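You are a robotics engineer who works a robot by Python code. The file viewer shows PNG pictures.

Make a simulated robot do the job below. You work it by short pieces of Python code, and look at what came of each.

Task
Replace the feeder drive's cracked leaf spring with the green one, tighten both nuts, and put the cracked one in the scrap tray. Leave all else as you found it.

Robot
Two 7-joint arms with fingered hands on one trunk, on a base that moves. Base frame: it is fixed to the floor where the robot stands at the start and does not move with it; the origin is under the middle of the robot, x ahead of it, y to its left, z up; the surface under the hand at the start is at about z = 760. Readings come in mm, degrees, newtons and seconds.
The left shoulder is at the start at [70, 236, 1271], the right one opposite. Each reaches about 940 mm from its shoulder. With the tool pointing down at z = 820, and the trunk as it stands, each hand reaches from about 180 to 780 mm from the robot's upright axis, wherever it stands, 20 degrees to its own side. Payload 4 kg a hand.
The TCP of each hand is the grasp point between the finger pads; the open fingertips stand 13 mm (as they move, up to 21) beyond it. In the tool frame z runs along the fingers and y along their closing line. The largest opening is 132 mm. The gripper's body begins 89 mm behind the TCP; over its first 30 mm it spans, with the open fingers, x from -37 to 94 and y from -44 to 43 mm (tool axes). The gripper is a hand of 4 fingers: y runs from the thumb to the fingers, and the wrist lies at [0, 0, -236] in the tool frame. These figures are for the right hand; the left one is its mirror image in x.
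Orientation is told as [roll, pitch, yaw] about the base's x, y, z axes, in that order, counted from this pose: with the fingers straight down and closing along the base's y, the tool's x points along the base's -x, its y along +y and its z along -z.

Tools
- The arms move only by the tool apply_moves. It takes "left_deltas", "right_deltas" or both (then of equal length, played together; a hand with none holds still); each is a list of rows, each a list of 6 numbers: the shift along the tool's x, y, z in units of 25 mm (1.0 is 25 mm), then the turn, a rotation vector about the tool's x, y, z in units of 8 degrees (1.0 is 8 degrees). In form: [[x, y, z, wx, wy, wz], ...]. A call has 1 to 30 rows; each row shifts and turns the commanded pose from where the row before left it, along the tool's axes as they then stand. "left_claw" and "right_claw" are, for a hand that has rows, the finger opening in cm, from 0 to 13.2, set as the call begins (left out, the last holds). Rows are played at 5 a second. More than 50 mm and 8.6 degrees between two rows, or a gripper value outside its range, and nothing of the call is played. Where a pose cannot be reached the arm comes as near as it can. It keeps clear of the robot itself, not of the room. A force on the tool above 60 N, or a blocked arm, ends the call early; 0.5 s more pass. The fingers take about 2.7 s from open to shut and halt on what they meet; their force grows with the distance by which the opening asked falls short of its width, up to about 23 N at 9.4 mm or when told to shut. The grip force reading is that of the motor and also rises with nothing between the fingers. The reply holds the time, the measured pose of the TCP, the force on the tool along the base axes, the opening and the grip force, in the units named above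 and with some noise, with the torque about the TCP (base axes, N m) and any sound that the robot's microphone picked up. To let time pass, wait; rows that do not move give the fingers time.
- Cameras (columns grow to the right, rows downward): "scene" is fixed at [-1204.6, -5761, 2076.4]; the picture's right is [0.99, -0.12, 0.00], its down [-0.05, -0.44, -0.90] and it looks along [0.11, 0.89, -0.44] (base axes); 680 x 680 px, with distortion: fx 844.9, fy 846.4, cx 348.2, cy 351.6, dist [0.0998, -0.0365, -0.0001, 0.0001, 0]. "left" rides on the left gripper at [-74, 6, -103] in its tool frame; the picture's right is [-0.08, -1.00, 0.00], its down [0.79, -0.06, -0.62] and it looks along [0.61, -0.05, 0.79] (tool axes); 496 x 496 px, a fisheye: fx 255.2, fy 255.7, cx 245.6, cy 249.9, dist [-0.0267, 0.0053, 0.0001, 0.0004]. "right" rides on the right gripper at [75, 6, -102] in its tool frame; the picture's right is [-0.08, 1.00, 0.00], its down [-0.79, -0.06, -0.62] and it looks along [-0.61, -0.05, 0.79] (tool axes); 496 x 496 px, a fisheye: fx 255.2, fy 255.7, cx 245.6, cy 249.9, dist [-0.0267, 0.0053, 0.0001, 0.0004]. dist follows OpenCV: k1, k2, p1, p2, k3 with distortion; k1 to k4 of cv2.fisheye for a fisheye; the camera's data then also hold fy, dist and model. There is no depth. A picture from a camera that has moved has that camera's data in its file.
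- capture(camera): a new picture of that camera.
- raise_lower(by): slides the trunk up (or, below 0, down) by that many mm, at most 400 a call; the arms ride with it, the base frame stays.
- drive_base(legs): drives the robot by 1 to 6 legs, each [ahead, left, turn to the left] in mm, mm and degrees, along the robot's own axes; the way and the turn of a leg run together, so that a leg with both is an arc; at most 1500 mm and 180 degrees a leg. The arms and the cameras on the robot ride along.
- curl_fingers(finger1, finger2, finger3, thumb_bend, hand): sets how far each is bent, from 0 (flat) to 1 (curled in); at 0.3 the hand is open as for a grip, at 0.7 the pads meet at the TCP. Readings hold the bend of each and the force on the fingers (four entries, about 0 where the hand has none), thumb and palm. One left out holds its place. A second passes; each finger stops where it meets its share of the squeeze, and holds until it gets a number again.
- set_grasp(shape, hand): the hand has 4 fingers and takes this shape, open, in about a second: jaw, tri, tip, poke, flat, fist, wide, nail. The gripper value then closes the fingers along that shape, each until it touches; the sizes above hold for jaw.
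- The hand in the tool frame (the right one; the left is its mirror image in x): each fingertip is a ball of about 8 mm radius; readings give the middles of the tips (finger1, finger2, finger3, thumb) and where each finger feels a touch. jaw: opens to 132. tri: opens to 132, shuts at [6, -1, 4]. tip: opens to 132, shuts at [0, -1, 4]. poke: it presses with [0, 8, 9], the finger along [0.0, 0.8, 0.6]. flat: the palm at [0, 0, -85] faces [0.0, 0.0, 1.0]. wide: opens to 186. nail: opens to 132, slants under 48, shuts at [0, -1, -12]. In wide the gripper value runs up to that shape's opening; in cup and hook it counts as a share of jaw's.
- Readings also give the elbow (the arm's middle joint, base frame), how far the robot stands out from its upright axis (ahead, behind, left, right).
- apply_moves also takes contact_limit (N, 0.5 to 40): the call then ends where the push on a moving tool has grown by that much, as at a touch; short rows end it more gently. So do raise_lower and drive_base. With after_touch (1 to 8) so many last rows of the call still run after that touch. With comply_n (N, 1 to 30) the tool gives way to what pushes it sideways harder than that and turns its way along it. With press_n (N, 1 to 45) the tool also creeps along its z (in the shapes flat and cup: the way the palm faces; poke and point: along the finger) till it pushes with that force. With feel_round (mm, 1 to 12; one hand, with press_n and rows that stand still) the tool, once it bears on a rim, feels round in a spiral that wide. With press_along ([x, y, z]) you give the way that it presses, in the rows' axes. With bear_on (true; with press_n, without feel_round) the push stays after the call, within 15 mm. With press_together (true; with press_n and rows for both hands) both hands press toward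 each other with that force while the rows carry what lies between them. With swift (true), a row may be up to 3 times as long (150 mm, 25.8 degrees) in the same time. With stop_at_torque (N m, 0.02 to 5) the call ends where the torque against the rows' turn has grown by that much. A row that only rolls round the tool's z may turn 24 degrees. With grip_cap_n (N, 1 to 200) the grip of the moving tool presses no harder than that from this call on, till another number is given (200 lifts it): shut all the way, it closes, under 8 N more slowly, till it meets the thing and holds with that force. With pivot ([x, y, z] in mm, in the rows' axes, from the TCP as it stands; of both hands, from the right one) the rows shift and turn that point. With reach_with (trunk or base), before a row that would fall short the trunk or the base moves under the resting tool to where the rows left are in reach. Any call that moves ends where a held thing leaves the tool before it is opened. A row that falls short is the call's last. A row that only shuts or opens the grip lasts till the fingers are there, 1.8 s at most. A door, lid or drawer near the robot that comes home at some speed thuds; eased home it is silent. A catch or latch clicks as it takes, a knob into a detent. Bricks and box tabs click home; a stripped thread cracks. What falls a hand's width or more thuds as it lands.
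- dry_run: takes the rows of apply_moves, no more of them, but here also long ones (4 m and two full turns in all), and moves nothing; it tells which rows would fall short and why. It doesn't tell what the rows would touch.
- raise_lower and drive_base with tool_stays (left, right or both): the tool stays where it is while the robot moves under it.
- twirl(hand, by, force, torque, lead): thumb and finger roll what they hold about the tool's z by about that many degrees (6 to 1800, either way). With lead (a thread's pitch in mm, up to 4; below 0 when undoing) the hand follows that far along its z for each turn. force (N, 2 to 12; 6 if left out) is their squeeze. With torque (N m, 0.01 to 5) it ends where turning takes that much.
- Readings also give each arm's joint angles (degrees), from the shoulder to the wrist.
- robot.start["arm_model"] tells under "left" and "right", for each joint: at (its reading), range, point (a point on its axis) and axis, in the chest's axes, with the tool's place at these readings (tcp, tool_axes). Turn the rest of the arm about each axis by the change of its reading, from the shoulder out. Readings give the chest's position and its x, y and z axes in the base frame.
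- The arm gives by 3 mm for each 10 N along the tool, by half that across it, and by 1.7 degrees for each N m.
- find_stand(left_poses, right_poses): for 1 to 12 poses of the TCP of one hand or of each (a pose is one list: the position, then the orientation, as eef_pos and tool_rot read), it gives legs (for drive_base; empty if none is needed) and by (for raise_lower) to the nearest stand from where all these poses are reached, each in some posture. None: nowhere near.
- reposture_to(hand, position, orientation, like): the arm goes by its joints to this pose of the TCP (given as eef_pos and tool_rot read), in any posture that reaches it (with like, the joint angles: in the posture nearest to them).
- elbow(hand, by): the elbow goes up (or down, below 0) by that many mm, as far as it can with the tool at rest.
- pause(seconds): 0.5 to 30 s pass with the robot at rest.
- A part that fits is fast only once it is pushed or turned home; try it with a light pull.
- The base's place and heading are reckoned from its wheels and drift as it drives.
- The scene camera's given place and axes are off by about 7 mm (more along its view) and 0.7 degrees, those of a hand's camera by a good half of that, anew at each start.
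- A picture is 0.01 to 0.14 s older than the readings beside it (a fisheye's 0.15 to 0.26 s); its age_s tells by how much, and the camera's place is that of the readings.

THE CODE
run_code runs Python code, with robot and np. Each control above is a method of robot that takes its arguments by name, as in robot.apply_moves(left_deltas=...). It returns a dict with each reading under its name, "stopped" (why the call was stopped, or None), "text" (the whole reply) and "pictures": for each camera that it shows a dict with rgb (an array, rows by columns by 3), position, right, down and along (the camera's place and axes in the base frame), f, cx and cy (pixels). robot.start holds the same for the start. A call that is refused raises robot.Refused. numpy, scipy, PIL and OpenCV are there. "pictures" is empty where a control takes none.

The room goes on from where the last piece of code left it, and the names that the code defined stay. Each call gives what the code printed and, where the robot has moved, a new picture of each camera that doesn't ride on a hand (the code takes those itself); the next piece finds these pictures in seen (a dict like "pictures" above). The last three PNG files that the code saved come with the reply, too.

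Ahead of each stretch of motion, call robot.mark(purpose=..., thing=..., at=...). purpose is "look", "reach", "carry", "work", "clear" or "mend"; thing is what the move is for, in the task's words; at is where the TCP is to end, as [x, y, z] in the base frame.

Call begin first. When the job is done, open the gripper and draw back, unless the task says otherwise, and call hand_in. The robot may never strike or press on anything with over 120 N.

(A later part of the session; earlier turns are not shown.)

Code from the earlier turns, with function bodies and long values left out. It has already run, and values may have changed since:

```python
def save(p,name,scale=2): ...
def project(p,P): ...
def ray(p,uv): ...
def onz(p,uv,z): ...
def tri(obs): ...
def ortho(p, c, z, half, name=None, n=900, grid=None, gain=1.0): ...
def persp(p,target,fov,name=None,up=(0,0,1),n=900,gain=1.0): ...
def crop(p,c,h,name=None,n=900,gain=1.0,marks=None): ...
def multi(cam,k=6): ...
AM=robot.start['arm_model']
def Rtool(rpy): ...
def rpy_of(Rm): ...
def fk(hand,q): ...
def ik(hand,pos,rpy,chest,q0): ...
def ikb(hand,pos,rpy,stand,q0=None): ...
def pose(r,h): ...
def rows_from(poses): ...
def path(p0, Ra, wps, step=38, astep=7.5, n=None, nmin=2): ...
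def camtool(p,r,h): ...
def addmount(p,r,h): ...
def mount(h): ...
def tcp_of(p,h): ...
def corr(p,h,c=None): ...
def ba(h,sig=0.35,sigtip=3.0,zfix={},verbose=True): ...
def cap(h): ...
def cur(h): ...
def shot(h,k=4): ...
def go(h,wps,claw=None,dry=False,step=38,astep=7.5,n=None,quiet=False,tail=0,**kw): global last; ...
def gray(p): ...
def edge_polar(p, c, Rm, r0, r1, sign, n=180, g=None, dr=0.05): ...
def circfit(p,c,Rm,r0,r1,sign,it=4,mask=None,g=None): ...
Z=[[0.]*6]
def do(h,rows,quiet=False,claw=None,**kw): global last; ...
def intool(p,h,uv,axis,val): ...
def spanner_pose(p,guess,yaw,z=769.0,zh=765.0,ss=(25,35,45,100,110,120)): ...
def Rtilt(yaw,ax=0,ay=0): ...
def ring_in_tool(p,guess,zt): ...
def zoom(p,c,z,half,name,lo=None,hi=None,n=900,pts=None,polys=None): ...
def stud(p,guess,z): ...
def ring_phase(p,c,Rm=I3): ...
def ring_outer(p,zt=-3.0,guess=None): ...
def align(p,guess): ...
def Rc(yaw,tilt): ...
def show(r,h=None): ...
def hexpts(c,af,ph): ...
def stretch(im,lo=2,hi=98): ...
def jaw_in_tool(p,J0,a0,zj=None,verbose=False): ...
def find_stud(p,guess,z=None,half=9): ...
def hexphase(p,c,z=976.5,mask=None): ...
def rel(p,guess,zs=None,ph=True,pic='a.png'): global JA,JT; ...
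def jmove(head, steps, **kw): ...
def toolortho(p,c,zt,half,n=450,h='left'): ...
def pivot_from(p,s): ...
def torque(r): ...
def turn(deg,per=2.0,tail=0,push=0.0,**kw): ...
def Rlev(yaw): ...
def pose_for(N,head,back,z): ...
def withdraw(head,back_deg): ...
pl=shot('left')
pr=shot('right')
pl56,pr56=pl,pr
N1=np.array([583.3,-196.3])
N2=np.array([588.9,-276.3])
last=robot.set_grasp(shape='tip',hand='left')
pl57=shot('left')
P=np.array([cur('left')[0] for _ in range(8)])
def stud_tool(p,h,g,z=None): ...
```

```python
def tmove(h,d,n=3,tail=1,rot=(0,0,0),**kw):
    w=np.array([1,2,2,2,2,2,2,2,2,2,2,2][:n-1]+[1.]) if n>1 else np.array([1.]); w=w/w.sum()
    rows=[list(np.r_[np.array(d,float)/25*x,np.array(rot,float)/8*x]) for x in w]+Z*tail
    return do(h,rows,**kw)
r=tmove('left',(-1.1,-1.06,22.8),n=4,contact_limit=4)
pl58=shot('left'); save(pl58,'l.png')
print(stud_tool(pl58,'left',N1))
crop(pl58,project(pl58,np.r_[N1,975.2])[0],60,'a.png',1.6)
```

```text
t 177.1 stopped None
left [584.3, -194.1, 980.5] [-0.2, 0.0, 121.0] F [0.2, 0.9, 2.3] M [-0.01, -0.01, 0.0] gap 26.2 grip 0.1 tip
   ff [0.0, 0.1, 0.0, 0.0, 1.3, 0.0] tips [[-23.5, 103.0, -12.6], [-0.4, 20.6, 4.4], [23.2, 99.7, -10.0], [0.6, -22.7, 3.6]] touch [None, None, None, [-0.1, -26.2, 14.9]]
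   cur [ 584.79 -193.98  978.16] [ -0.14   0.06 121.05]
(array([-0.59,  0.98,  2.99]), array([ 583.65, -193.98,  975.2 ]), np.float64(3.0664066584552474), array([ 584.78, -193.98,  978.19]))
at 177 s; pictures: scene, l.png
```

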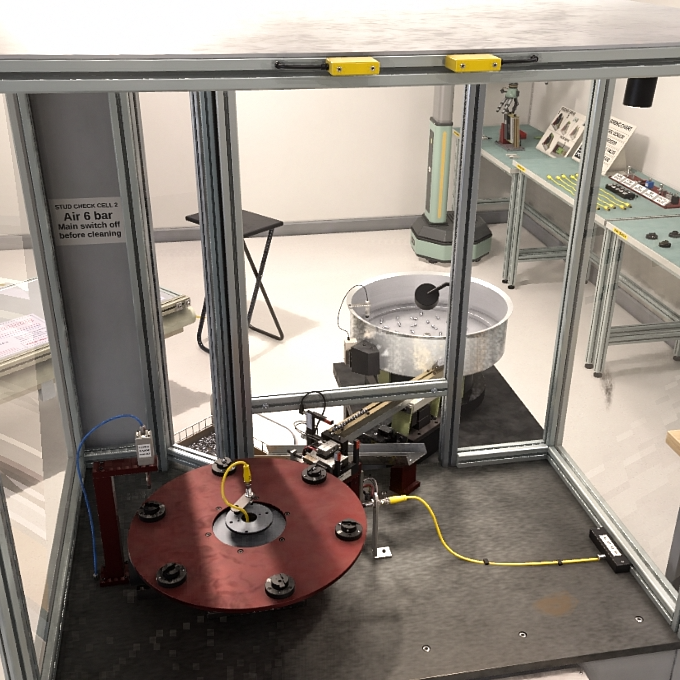

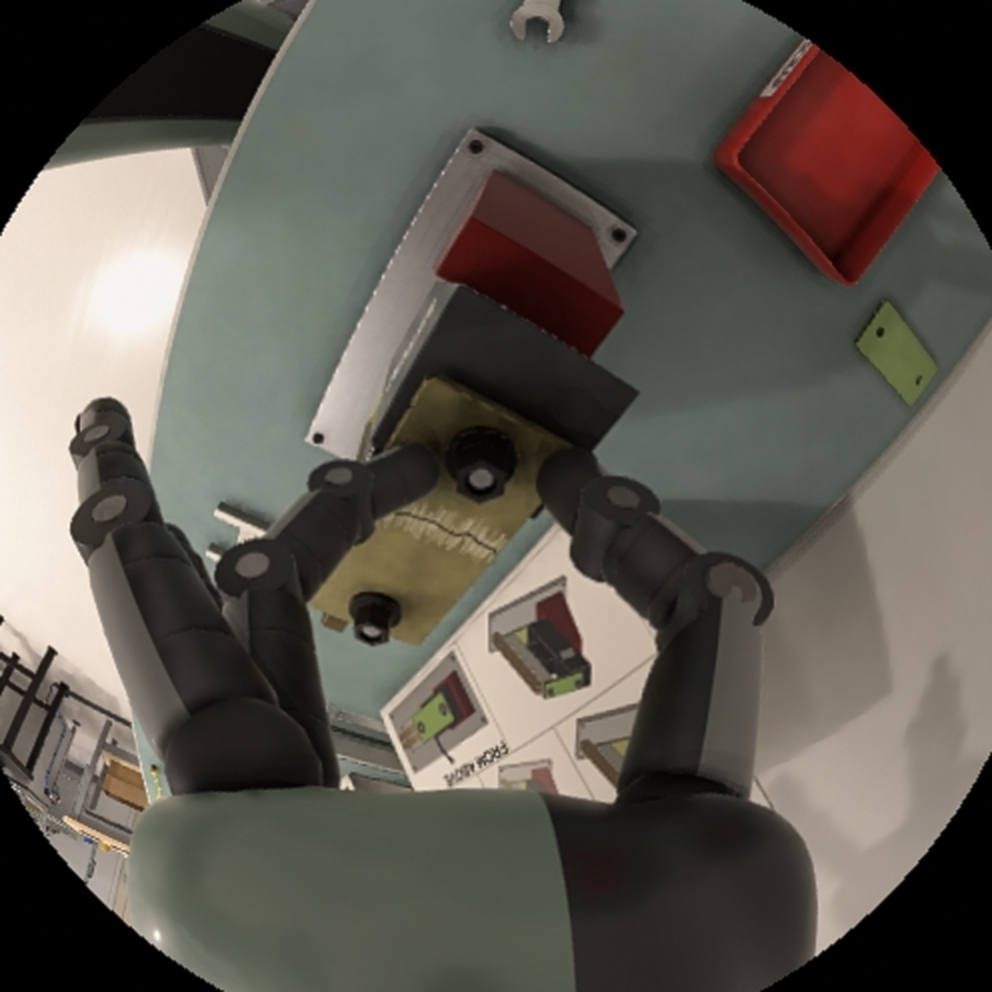

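```python
r=tmove('left',(-0.5,1.6,-1.2),n=1,tail=1)
pl59=shot('left'); print(stud_tool(pl59,'left',N1))
crop(pl59,tuple(project(pl59,np.r_[N1,975.2])[0]),60,'c1.png',gain=1.6)
```

```text
t 177.7 stopped None
left [583.6, -194.3, 980.3] [-0.3, 0.0, 121.0] F [0.1, -0.2, 0.0] M [-0.02, -0.03, -0.04] gap 26.2 grip 0.0 tip
   ff [0.1, 0.0, 0.0, 0.0, 0.0, 0.0] tips [[-23.5, 103.0, -12.6], [-0.4, 20.6, 4.4], [23.2, 99.7, -10.0], [0.6, -22.7, 3.6]] touch None
   cur [ 583.63 -194.12  978.76] [ -0.25  -0.05 121.04]
(array([1.03, 1.19, 3.58]), array([ 583.15, -195.61,  975.2 ]), np.float64(3.1928675995331344), array([ 583.63, -194.12,  978.79]))
at 178 s; pictures: scene, c1.png
```

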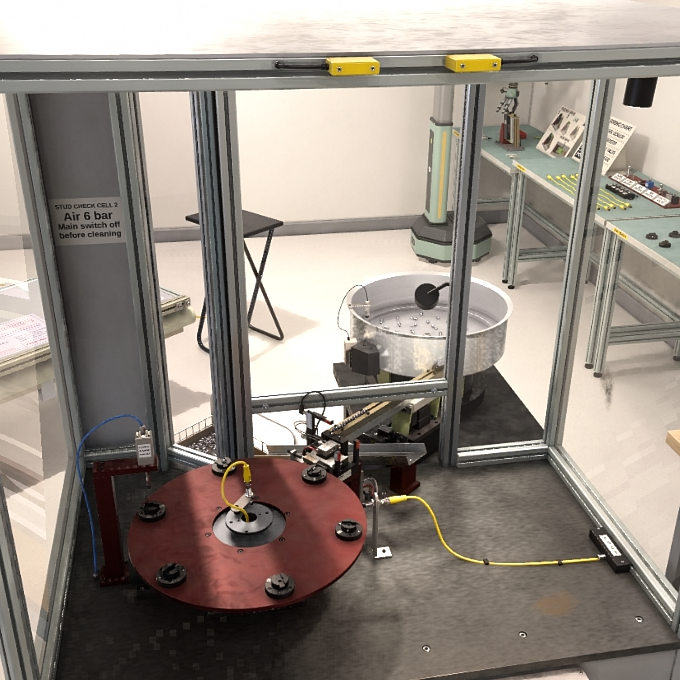

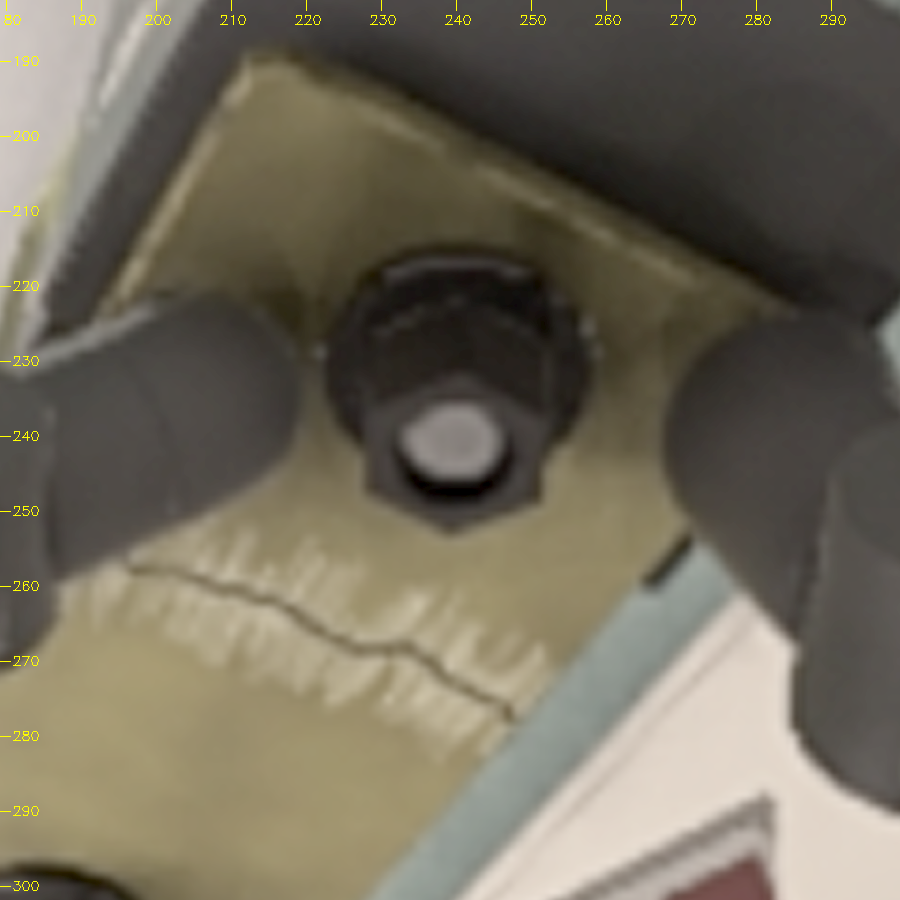

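```python
r=tmove('left',(0.8,2.0,0),n=2,tail=1,claw=1.9)
pl60=shot('left'); s=stud_tool(pl60,'left',N1); print(s)
crop(pl60,tuple(project(pl60,np.r_[N1,975.2])[0]),60,'c1.png',gain=1.6)
if np.hypot(s[0][0],s[0][1]+1)<1.6 and abs(r['left_contact_force'][2])<2:
    robot.mark(purpose='work',thing='left nut',at=[583.3,-196,980])
    last=r=robot.twirl(hand='left',by=-360,force=8,lead=-1.0); show(r,'left'); print(cur('left'))
    pl61=shot('left'); crop(pl61,tuple(project(pl61,np.r_[N1,975.2])[0]),60,'c2.png',gain=1.6)
```

```text
t 178.7 stopped None
left [582.1, -195.4, 979.1] [-0.2, 0.0, 121.1] F [0.0, 0.3, -0.7] M [-0.03, 0.0, 0.0] gap 18.5 grip 0.1 tip
   ff [0.1, 0.0, 0.1, 0.0, 0.0, 0.0] tips [[-22.8, 101.0, -11.8], [0.2, 17.0, 4.6], [23.2, 99.7, -10.0], [0.7, -18.8, 2.9]] touch None
   cur [ 581.48 -195.82  980.38] [ -0.17  -0.05 121.01]
(array([ 2.12, -2.66,  5.16]), array([ 584.87, -196.24,  975.2 ]), np.float64(3.192704311831605), array([ 581.49, -195.81,  980.36]))
at 179 s; pictures: scene, c1.png
```

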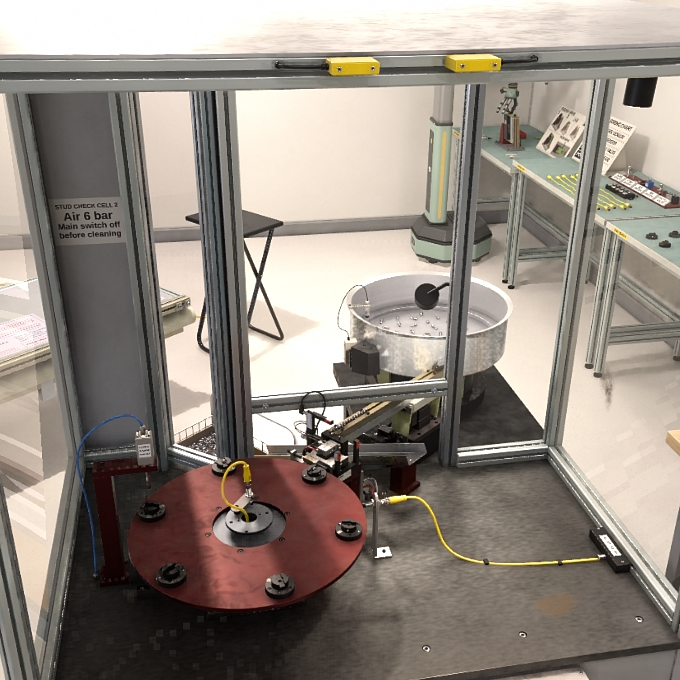

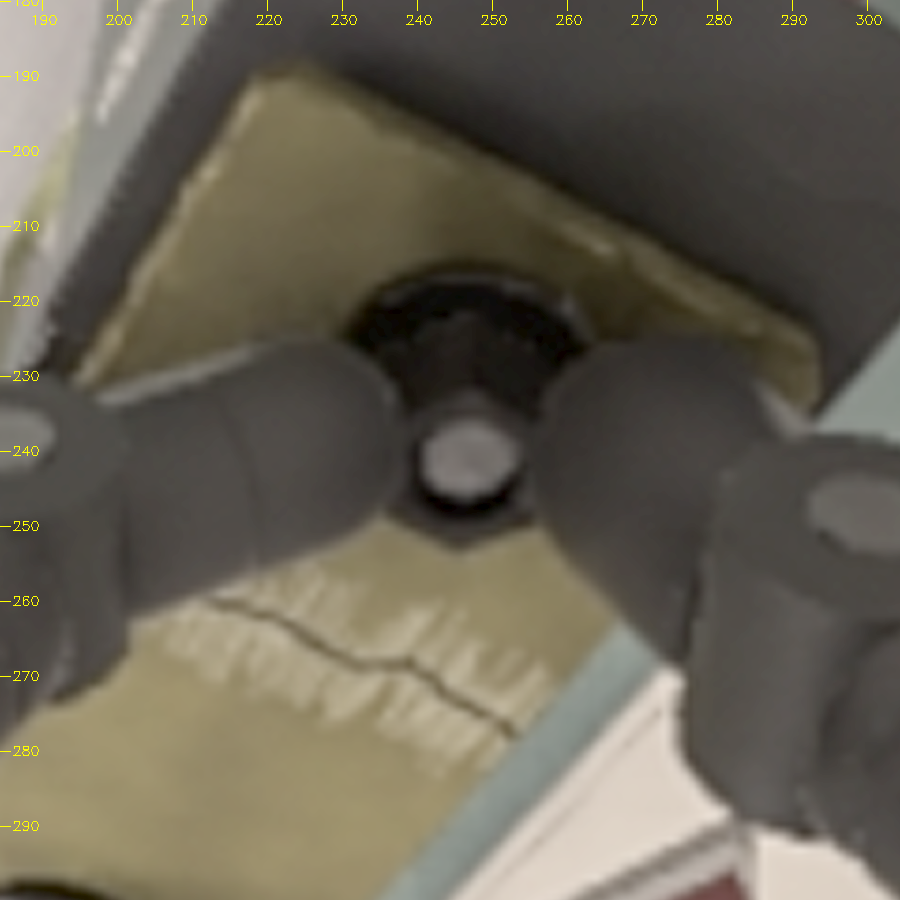

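```python
c=robot.capture(camera='left'); print(c.keys()); print(c['text']); print(c['pictures']['left'].get('age_s'))
last=r=robot.pause(seconds=0.5); show(r,'left'); print(cur('left'))
pl60=shot('left'); s=stud_tool(pl60,'left',N1); print(s)
crop(pl60,tuple(project(pl60,np.r_[N1,975.2])[0]),60,'c1.png',gain=1.6)
```

```text
dict_keys(['stopped', 'text', 'taken', 'pictures'])
taken
0.192
t 179.2 stopped None
left [582.0, -195.8, 979.2] [-0.2, 0.0, 121.0] F [-1.2, 0.8, -0.1] M [-0.01, 0.0, 0.0] gap 17.6 grip 0.1 tip
   ff [0.1, 0.0, 0.1, 0.1, 0.1, 0.0] tips [[-22.9, 102.0, -11.9], [0.3, 18.2, 6.1], [23.2, 99.7, -10.0], [0.0, -19.7, 4.6]] touch None
(array([ 581.32, -196.14,  980.44]), array([[ 0.51, -0.86,  0.  ],
       [-0.86, -0.51,  0.  ],
       [-0.  , -0.  , -1.  ]]))
(array([ 1.05, -3.27,  5.23]), array([ 584.68, -195.34,  975.2 ]), np.float64(3.1873471172974583), array([ 581.33, -196.13,  980.42]))
at 179 s; pictures: scene, c1.png
```

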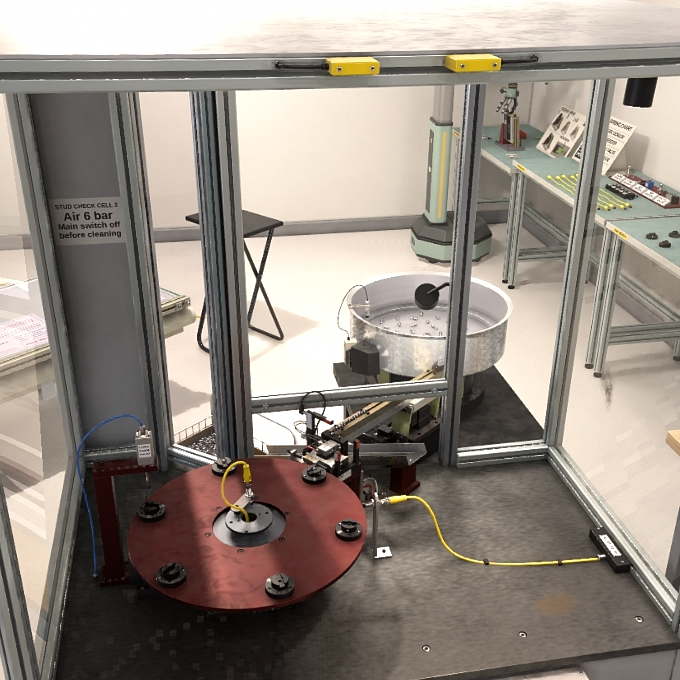

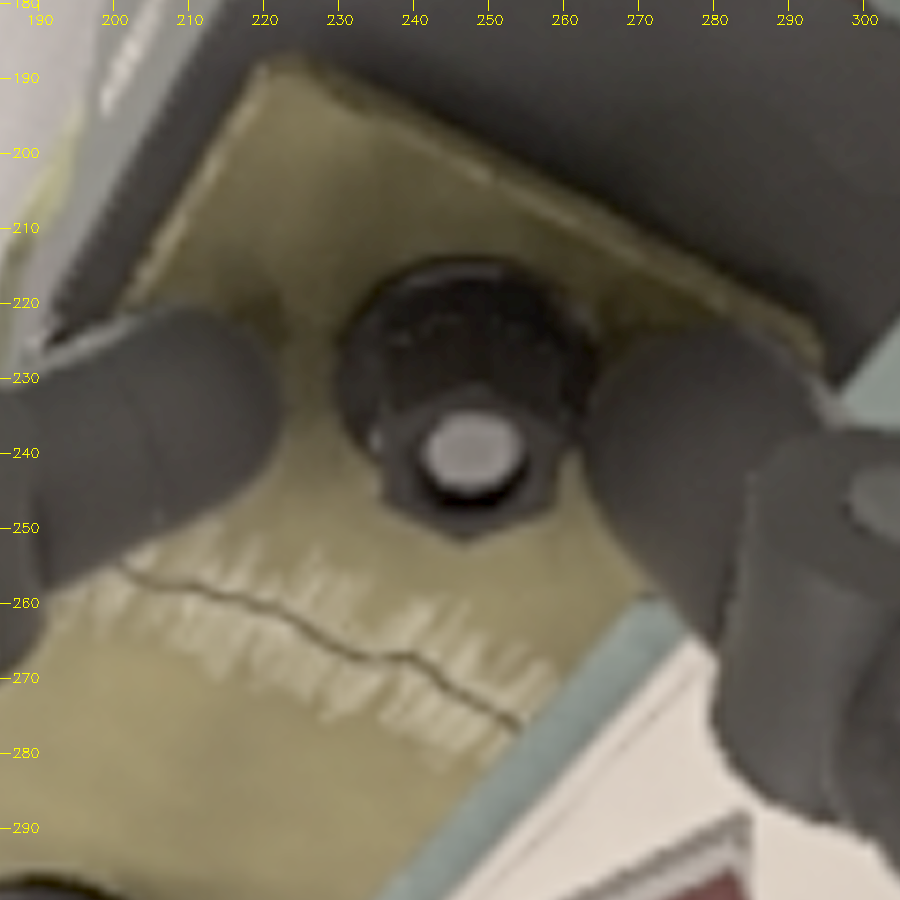

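```python
r=tmove('left',(0.4,-2.1,0),n=1,tail=0)
robot.mark(purpose='work',thing='left nut',at=[583.3,-196,980])
last=r=robot.twirl(hand='left',by=-360,force=8,lead=-1.0); show(r,'left'); print(cur('left')[0])
pl61=shot('left'); crop(pl61,tuple(project(pl61,np.r_[N1,975.2])[0]),60,'c2.png',gain=1.6)
```

```text
t 179.7 stopped None
left [584.0, -196.7, 980.3] [-0.2, 0.0, 121.1] F [-0.6, 0.5, -0.3] M [-0.02, 0.01, 0.01] gap 19.3 grip 0.0 tip
   ff [0.0, 0.1, 0.1, 0.1, 0.0, 0.0] tips [[-22.9, 102.0, -11.9], [0.6, 17.1, 5.0], [23.2, 99.7, -10.0], [-0.1, -19.6, 5.2]] touch None
   cur [ 584.16 -195.79  979.54] [ -0.17  -0.05 121.16]
t 225.9 stopped the grip shut on nothing
left [582.9, -195.6, 989.3] [1.6, -1.7, 75.0] F [-2.4, 0.3, -0.2] M [-0.01, 0.03, -0.03] gap 2.4 grip 7.8 tip
   ff [0.0, 5.9, 0.0, 0.0, 0.0, 0.1] tips [[-23.3, 80.7, 2.6], [0.5, 6.6, 5.4], [23.2, 78.8, 3.9], [0.1, -7.0, 2.7]] touch [None, [2.2, 4.2, 10.6], None, None]
   >> fingers rolled: -288.0 | strokes: 5 | stopped: the grip shut on nothing
[ 583.03 -195.82  991.04]
at 226 s; pictures: scene, c2.png
```

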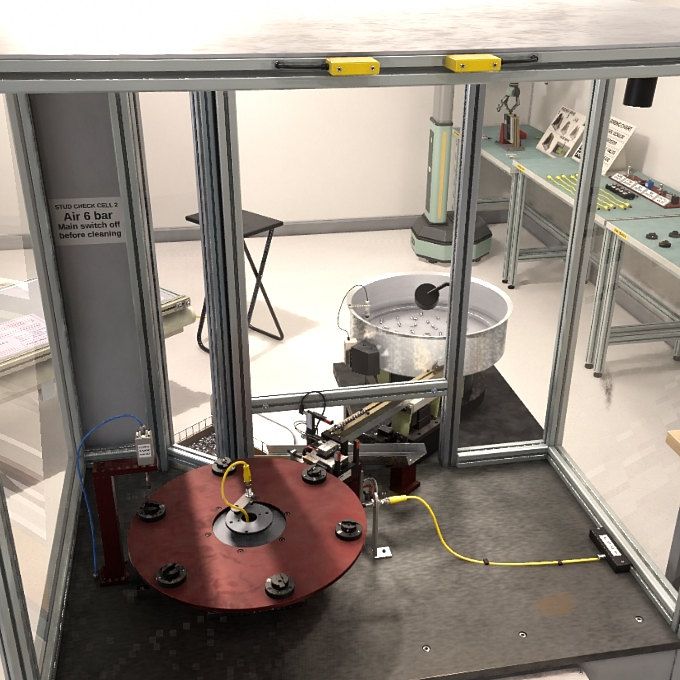

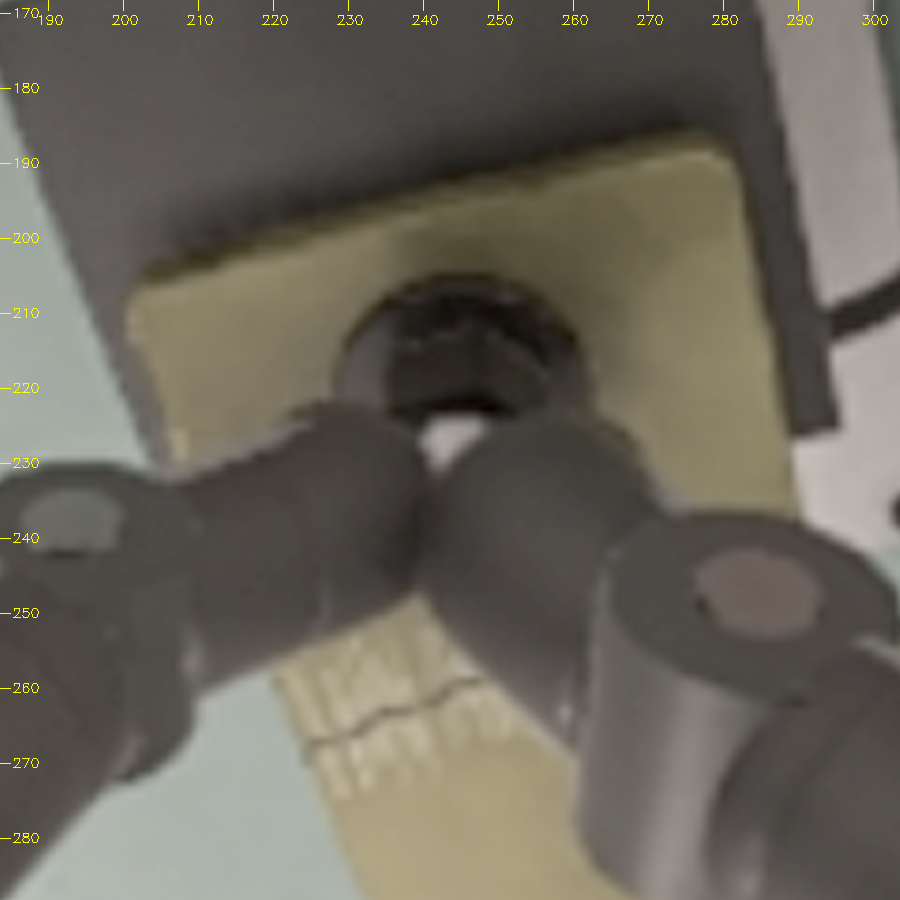

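```python
print(r['left_joint angles'])
robot.mark(purpose='mend',thing='left nut',at=[583.3,-196,1000])
t,Rm=cur('left')
r=go('left',[((583.3,-196,1002),(0,0,75))],n=3)
last=robot.set_grasp(shape='nail',hand='left'); show(last,'left')
pl62=shot('left'); save(pl62,'l.png'); crop(pl62,tuple(project(pl62,np.r_[N1,972])[0]),30,'c2.png',gain=1.8)
crop(pl57,tuple(project(pl57,np.r_[N1,972])[0]),30,'c1.png',gain=1.8);
```

```text
[94.0, 4.9, -107.1, 116.7, -74.8, -2.3, 5.6]
t 227.2 stopped stopped in row 3 (left hand): the held thing left the tool; the commanded pose is now the measured one
left [584.7, -196.6, 1000.3] [0.1, -0.6, 74.9] F [0.6, 0.2, 0.5] M [-0.01, 0.0, 0.0] gap 0.9 grip 22.7 tip
   ff [0.1, 0.1, 0.1, 0.0, 0.0, 0.0] tips [[-23.7, 78.3, 3.8], [-0.7, 5.0, 4.0], [23.2, 78.8, 3.9], [0.0, -5.1, 1.2]] touch None
   cur [ 584.06 -196.26  999.3 ] [ 0.03 -0.58 75.03]
t 228.1 stopped None
left [584.3, -196.4, 1000.5] [0.1, -0.6, 74.9] F [-1.1, 0.1, -0.1] M [0.0, -0.01, 0.0] gap 130.8 grip 0.0 nail
   ff [0.0, 0.0, 0.1, 0.0, 0.0, 0.1] tips [[-23.5, 100.6, -10.5], [0.1, 67.0, 7.9], [23.1, 99.6, -10.6], [0.0, -68.3, 7.2]] touch None
at 228 s; pictures: scene, l.png, c2.png, c1.png
```

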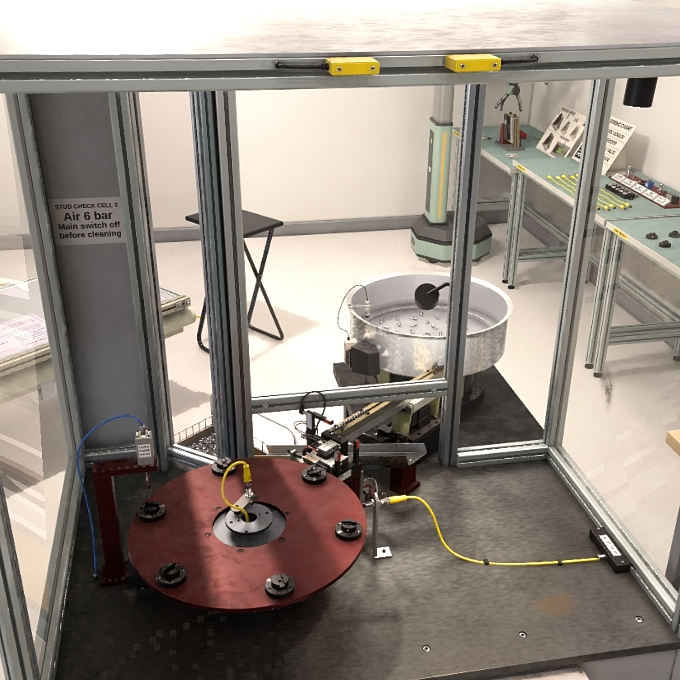

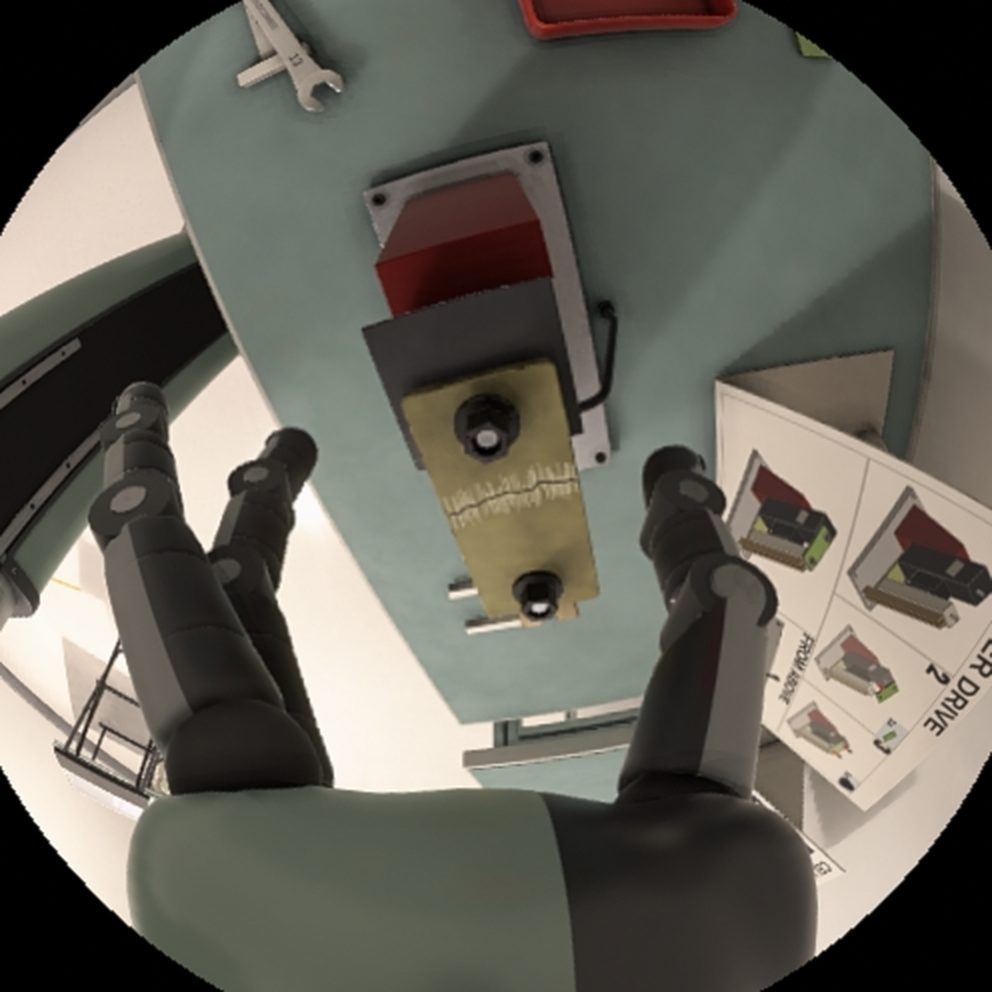

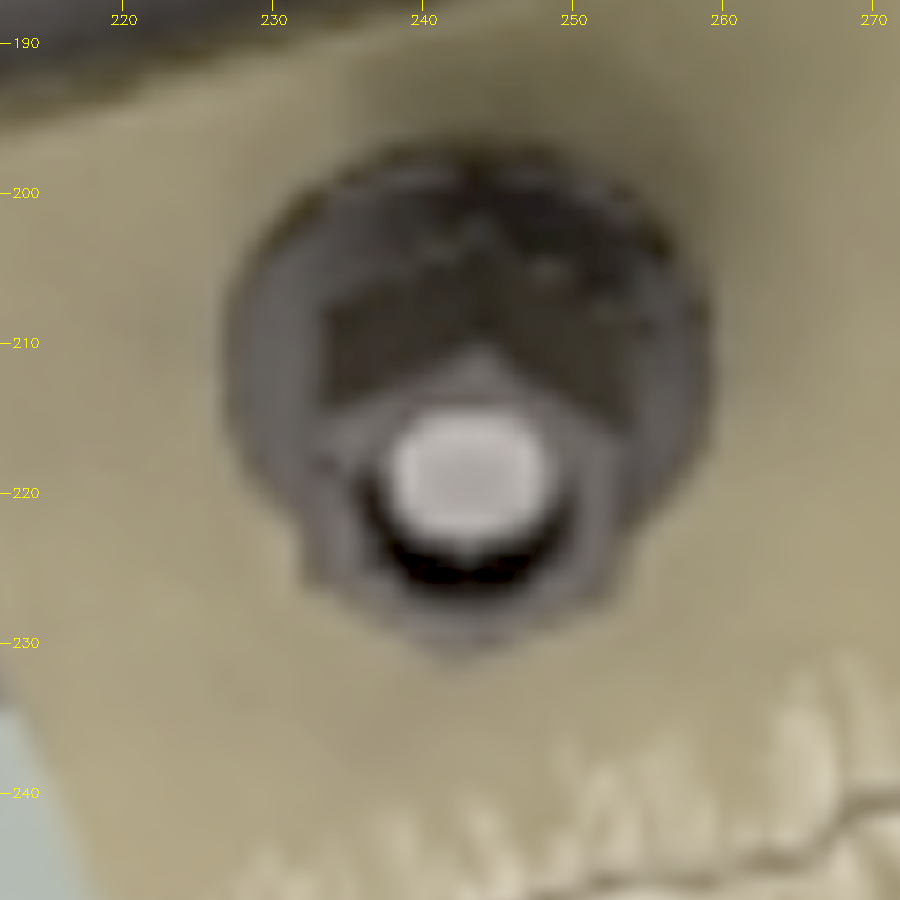

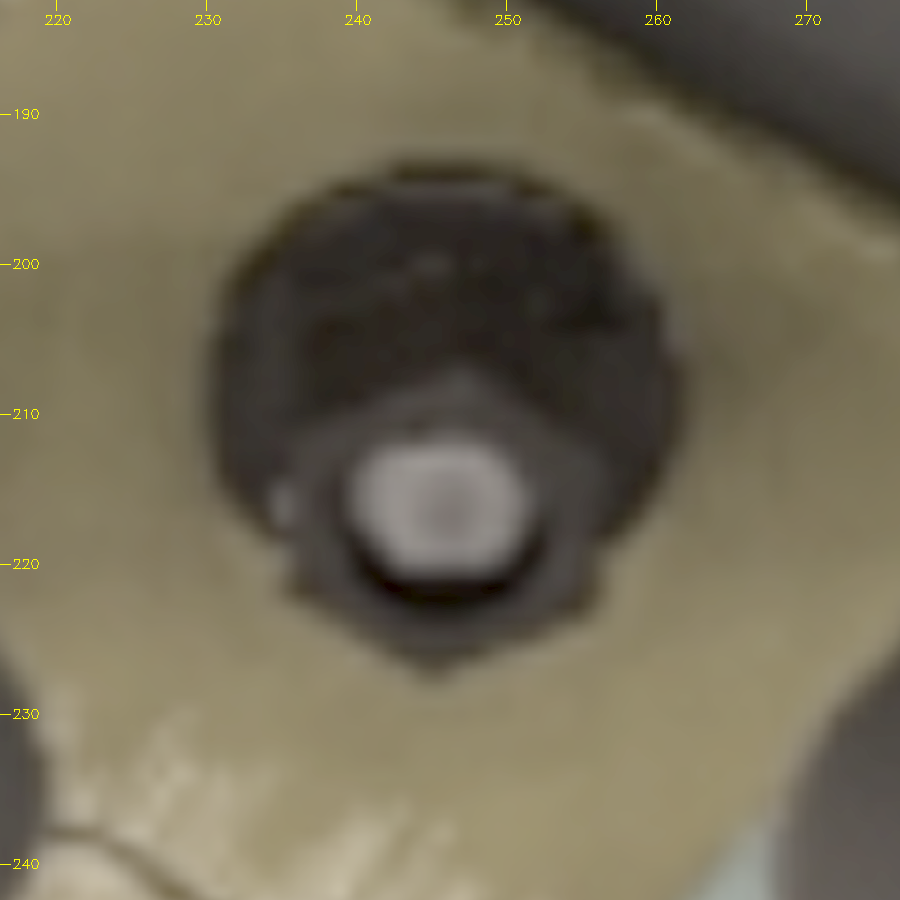

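```python
print(stud_tool(pl62,'left',N1)); print(stud_tool(pl62,'left',N2))
def over(N,yaw,z,off=(0,-1),tilt=0):
    Rm=Rtilt(yaw,tilt); return (np.r_[N[0],N[1],z]-Rm@np.r_[off,0]*[1,1,0],Rm)
N1=np.array([583.8,-196.0])
robot.mark(purpose='reach',thing='left nut',at=[583.8,-196,967])
d=go('left',[over(N1,15,997),over(N1,-45,988)],dry=True)
if 'every row' in d['text']:
    r=go('left',[over(N1,15,997),over(N1,-45,988)],claw=2.4,tail=3)
    print(r['left_joint angles'])
    pl63=shot('left'); save(pl63,'l.png'); print(stud_tool(pl63,'left',N1))
    crop(pl63,tuple(project(pl63,np.r_[N1,975.2])[0]),60,'c1.png',gain=1.6)
```

```text
(array([-0.2 , -0.45, 24.24]), array([ 584.19, -195.76,  975.2 ]), np.float64(2.9639245835216), array([ 583.65, -196.08,  999.44]))
(array([ 74.79, -26.04,  23.48]), array([ 589.52, -274.83,  975.2 ]), np.float64(2.9143466654833596), array([ 583.65, -196.08,  999.44]))
19 rows every row is in reach
left fingertips at the last pose, as now bent (base frame): [[671.0, -142.0, 998.0], [631.0, -149.0, 980.0], [638.0, -109.0, 998.0], [536.0, -244.0, 982.0]]
t 232.6 stopped None
left [582.7, -195.3, 987.2] [0.0, -0.1, -44.9] F [-0.7, -0.3, -0.2] M [-0.01, -0.02, -0.03] gap 24.7 grip 0.1 nail
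   ff [0.0, 0.0, 0.1, 0.1, 0.1, 0.1] tips [[-21.9, 102.8, -12.1], [-0.1, 20.8, -10.4], [23.2, 100.6, -11.3], [-0.3, -22.4, -12.7]] touch None
   cur [ 582.7  -196.25  989.14] [  0.08  -0.1  -44.89]
[105.7, 1.3, -119.5, 120.2, -57.2, -0.4, -110.3]
(array([ 0.21, -0.55, 13.91]), array([ 582.19, -196.48,  975.2 ]), np.float64(3.2063552237965713), array([ 582.7 , -196.24,  989.11]))
at 233 s; pictures: scene, l.png, c1.png
```

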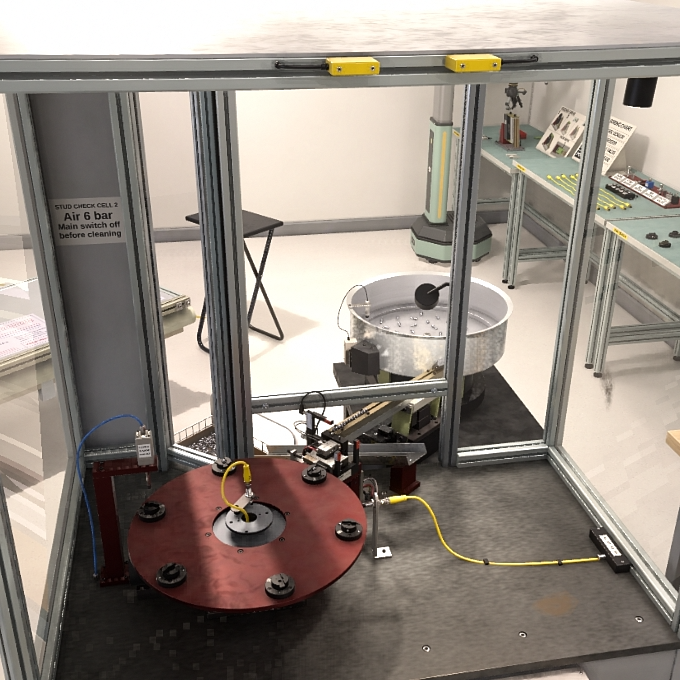

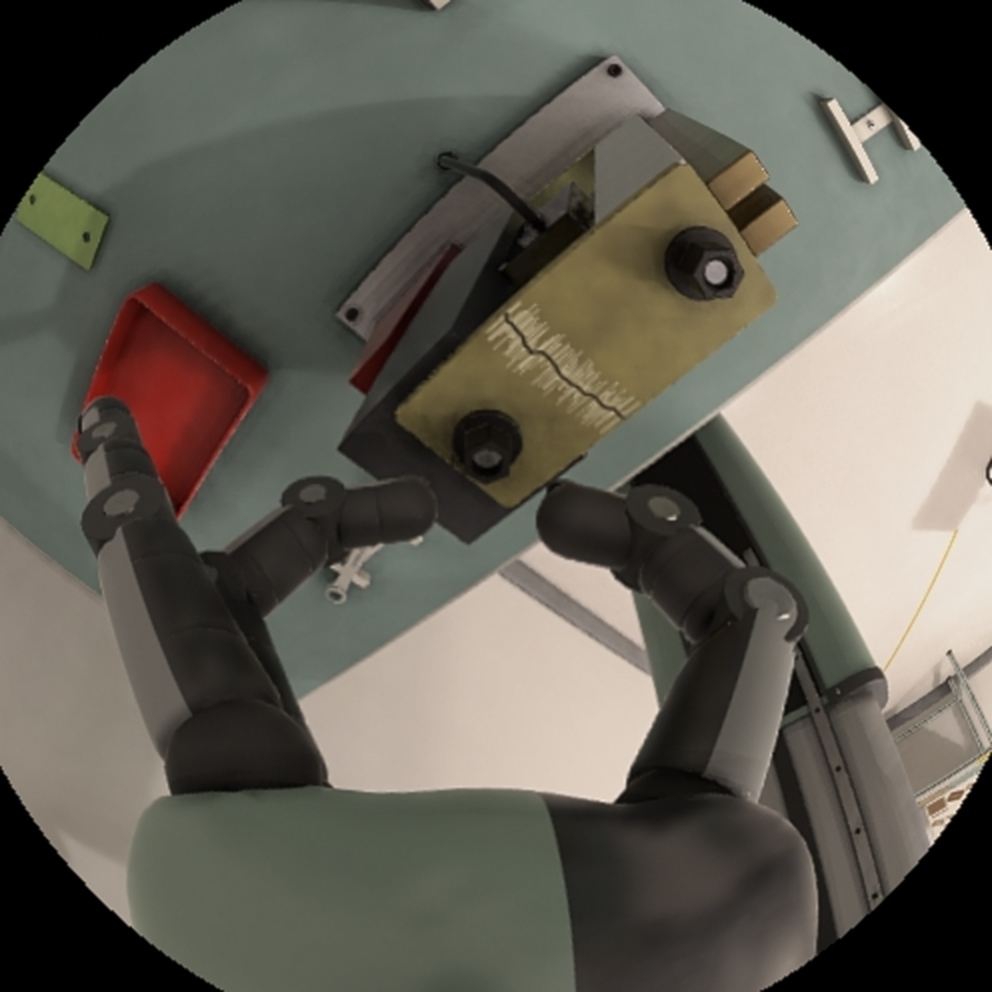

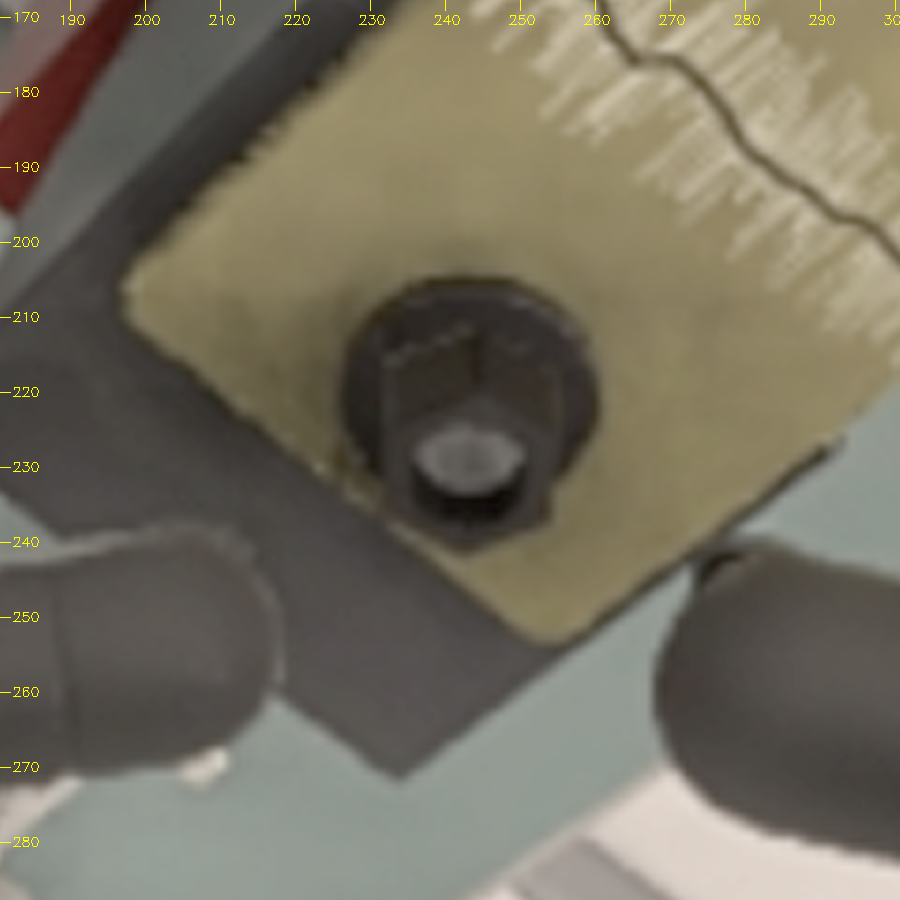

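```python
r=tmove('left',(0.2,0.3,21.8),n=4,tail=1,contact_limit=4)
if not r['stopped']:
    r=do('left',Z*3,claw=0.85)
    pl64=shot('left'); crop(pl64,tuple(project(pl64,np.r_[N1,975.2])[0]),60,'c1.png',gain=1.6)
```

```text
t 234.1 stopped None
left [584.3, -196.2, 965.3] [0.0, -0.1, -44.9] F [-0.5, -0.6, 0.7] M [0.0, -0.01, 0.01] gap 24.7 grip 0.0 nail
   ff [0.1, 0.0, 0.1, 0.0, 0.0, 0.1] tips [[-21.9, 102.8, -12.1], [-0.1, 20.8, -10.4], [23.2, 100.6, -11.3], [-0.3, -22.4, -12.7]] touch None
   cur [ 582.98 -196.7   963.99] [  0.06  -0.19 -44.87]
t 235.8 stopped None
left [583.3, -194.0, 964.6] [0.0, -0.1, -44.9] F [2.5, 0.9, 1.2] M [0.04, 0.0, -0.01] gap 13.3 grip 12.9 nail
   ff [0.0, 12.1, 0.0, 0.0, 10.3, 0.1] tips [[-22.9, 85.8, -0.4], [0.0, 15.0, -10.6], [23.4, 89.6, -2.5], [-0.1, -16.9, -12.2]] touch [None, [-1.5, 9.9, -3.0], None, [-1.2, -10.9, -3.8]]
   cur [ 582.39 -195.84  966.57] [  0.08  -0.05 -44.83]
at 236 s; pictures: scene, c1.png
```

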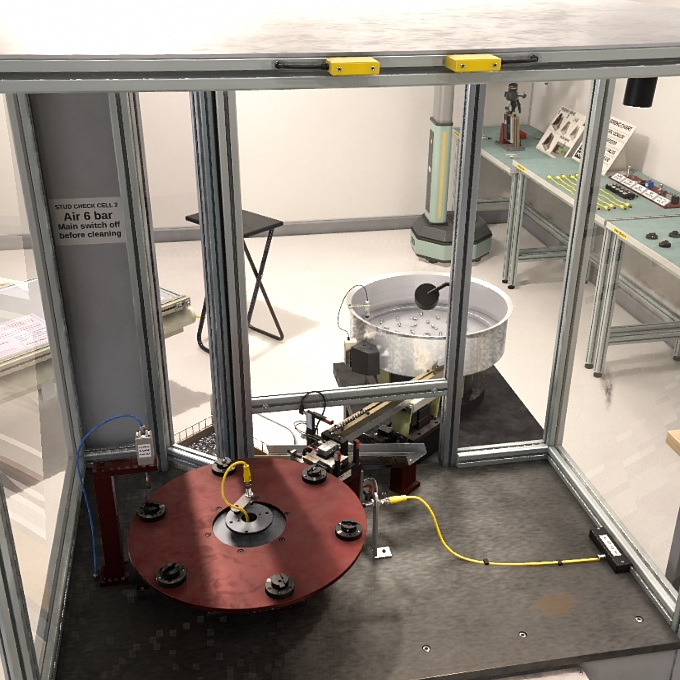

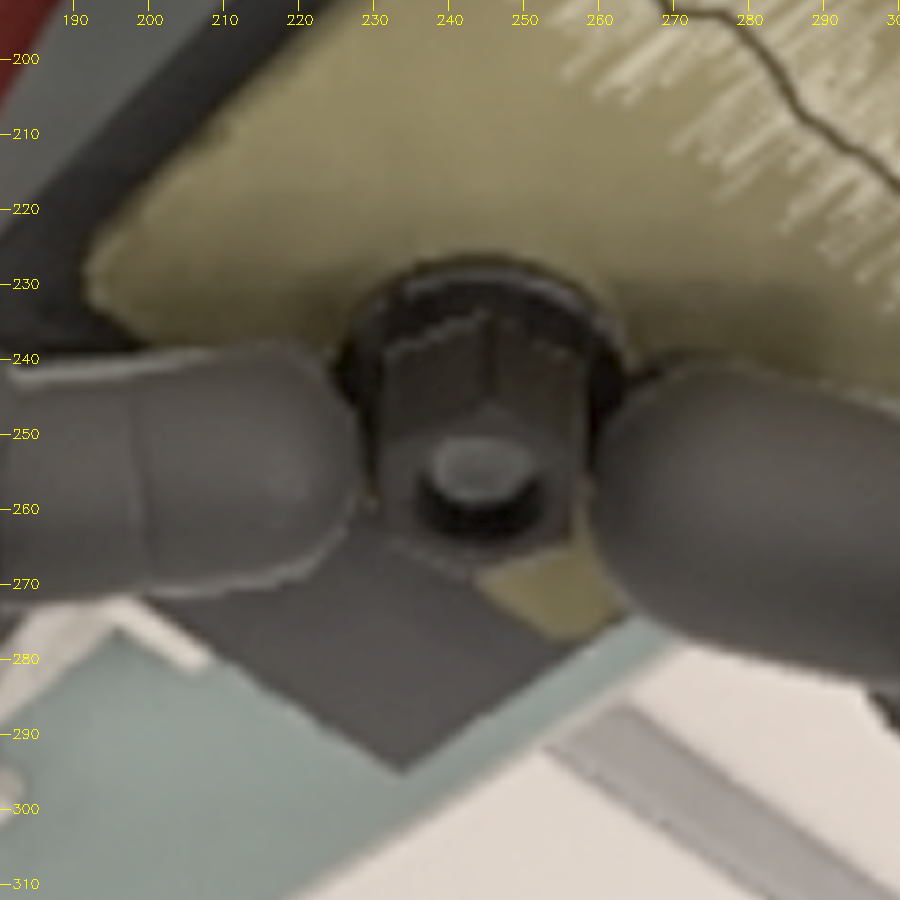

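```python
def rollrows(deg,dz=0,per=23.5):
    # deg: + = anticlockwise seen from above ; dz: + = up
    n=int(np.ceil(abs(deg)/per+0.9)); w=np.ones(n); w[0]=w[-1]=0.55; w/=w.sum()
    return [[0,0,-dz/25*x,0,0,-deg/8*x] for x in w]
robot.mark(purpose='work',thing='left nut',at=[583.5,-196,966])
rows=rollrows(180,0.3); print(len(rows),rows[1])
try:
    r=do('left',rows+Z,pivot=[0,-0.5,0],stop_at_torque=0.3)
except robot.Refused as e:
    print('refused',e)
print(last['left_joint angles'])
pl65=shot('left'); crop(pl65,tuple(project(pl65,np.r_[N1,975.2])[0]),60,'c1.png',gain=1.6)
```

```text
9 [0, 0, np.float64(-0.0014814814814814816), 0, 0, np.float64(-2.777777777777778)]
t 238.0 stopped None
left [582.3, -196.3, 964.3] [0.1, -0.1, 135.0] F [-3.7, -1.8, 0.2] M [0.02, -0.02, 0.01] gap 12.9 grip 11.0 nail
   ff [0.0, 11.0, 0.1, 0.1, 7.9, 0.1] tips [[-23.2, 77.9, 4.0], [-0.1, 14.7, -10.0], [22.4, 77.2, 4.5], [-0.1, -16.9, -12.2]] touch [None, [-1.3, 10.3, -2.8], None, [0.3, -11.1, -3.3]]
   cur [ 583.23 -197.16  965.37] [  0.12  -0.1  134.99]
[91.2, 6.0, -109.7, 116.5, -71.7, -7.6, 64.0]
at 238 s; pictures: scene, c1.png
```

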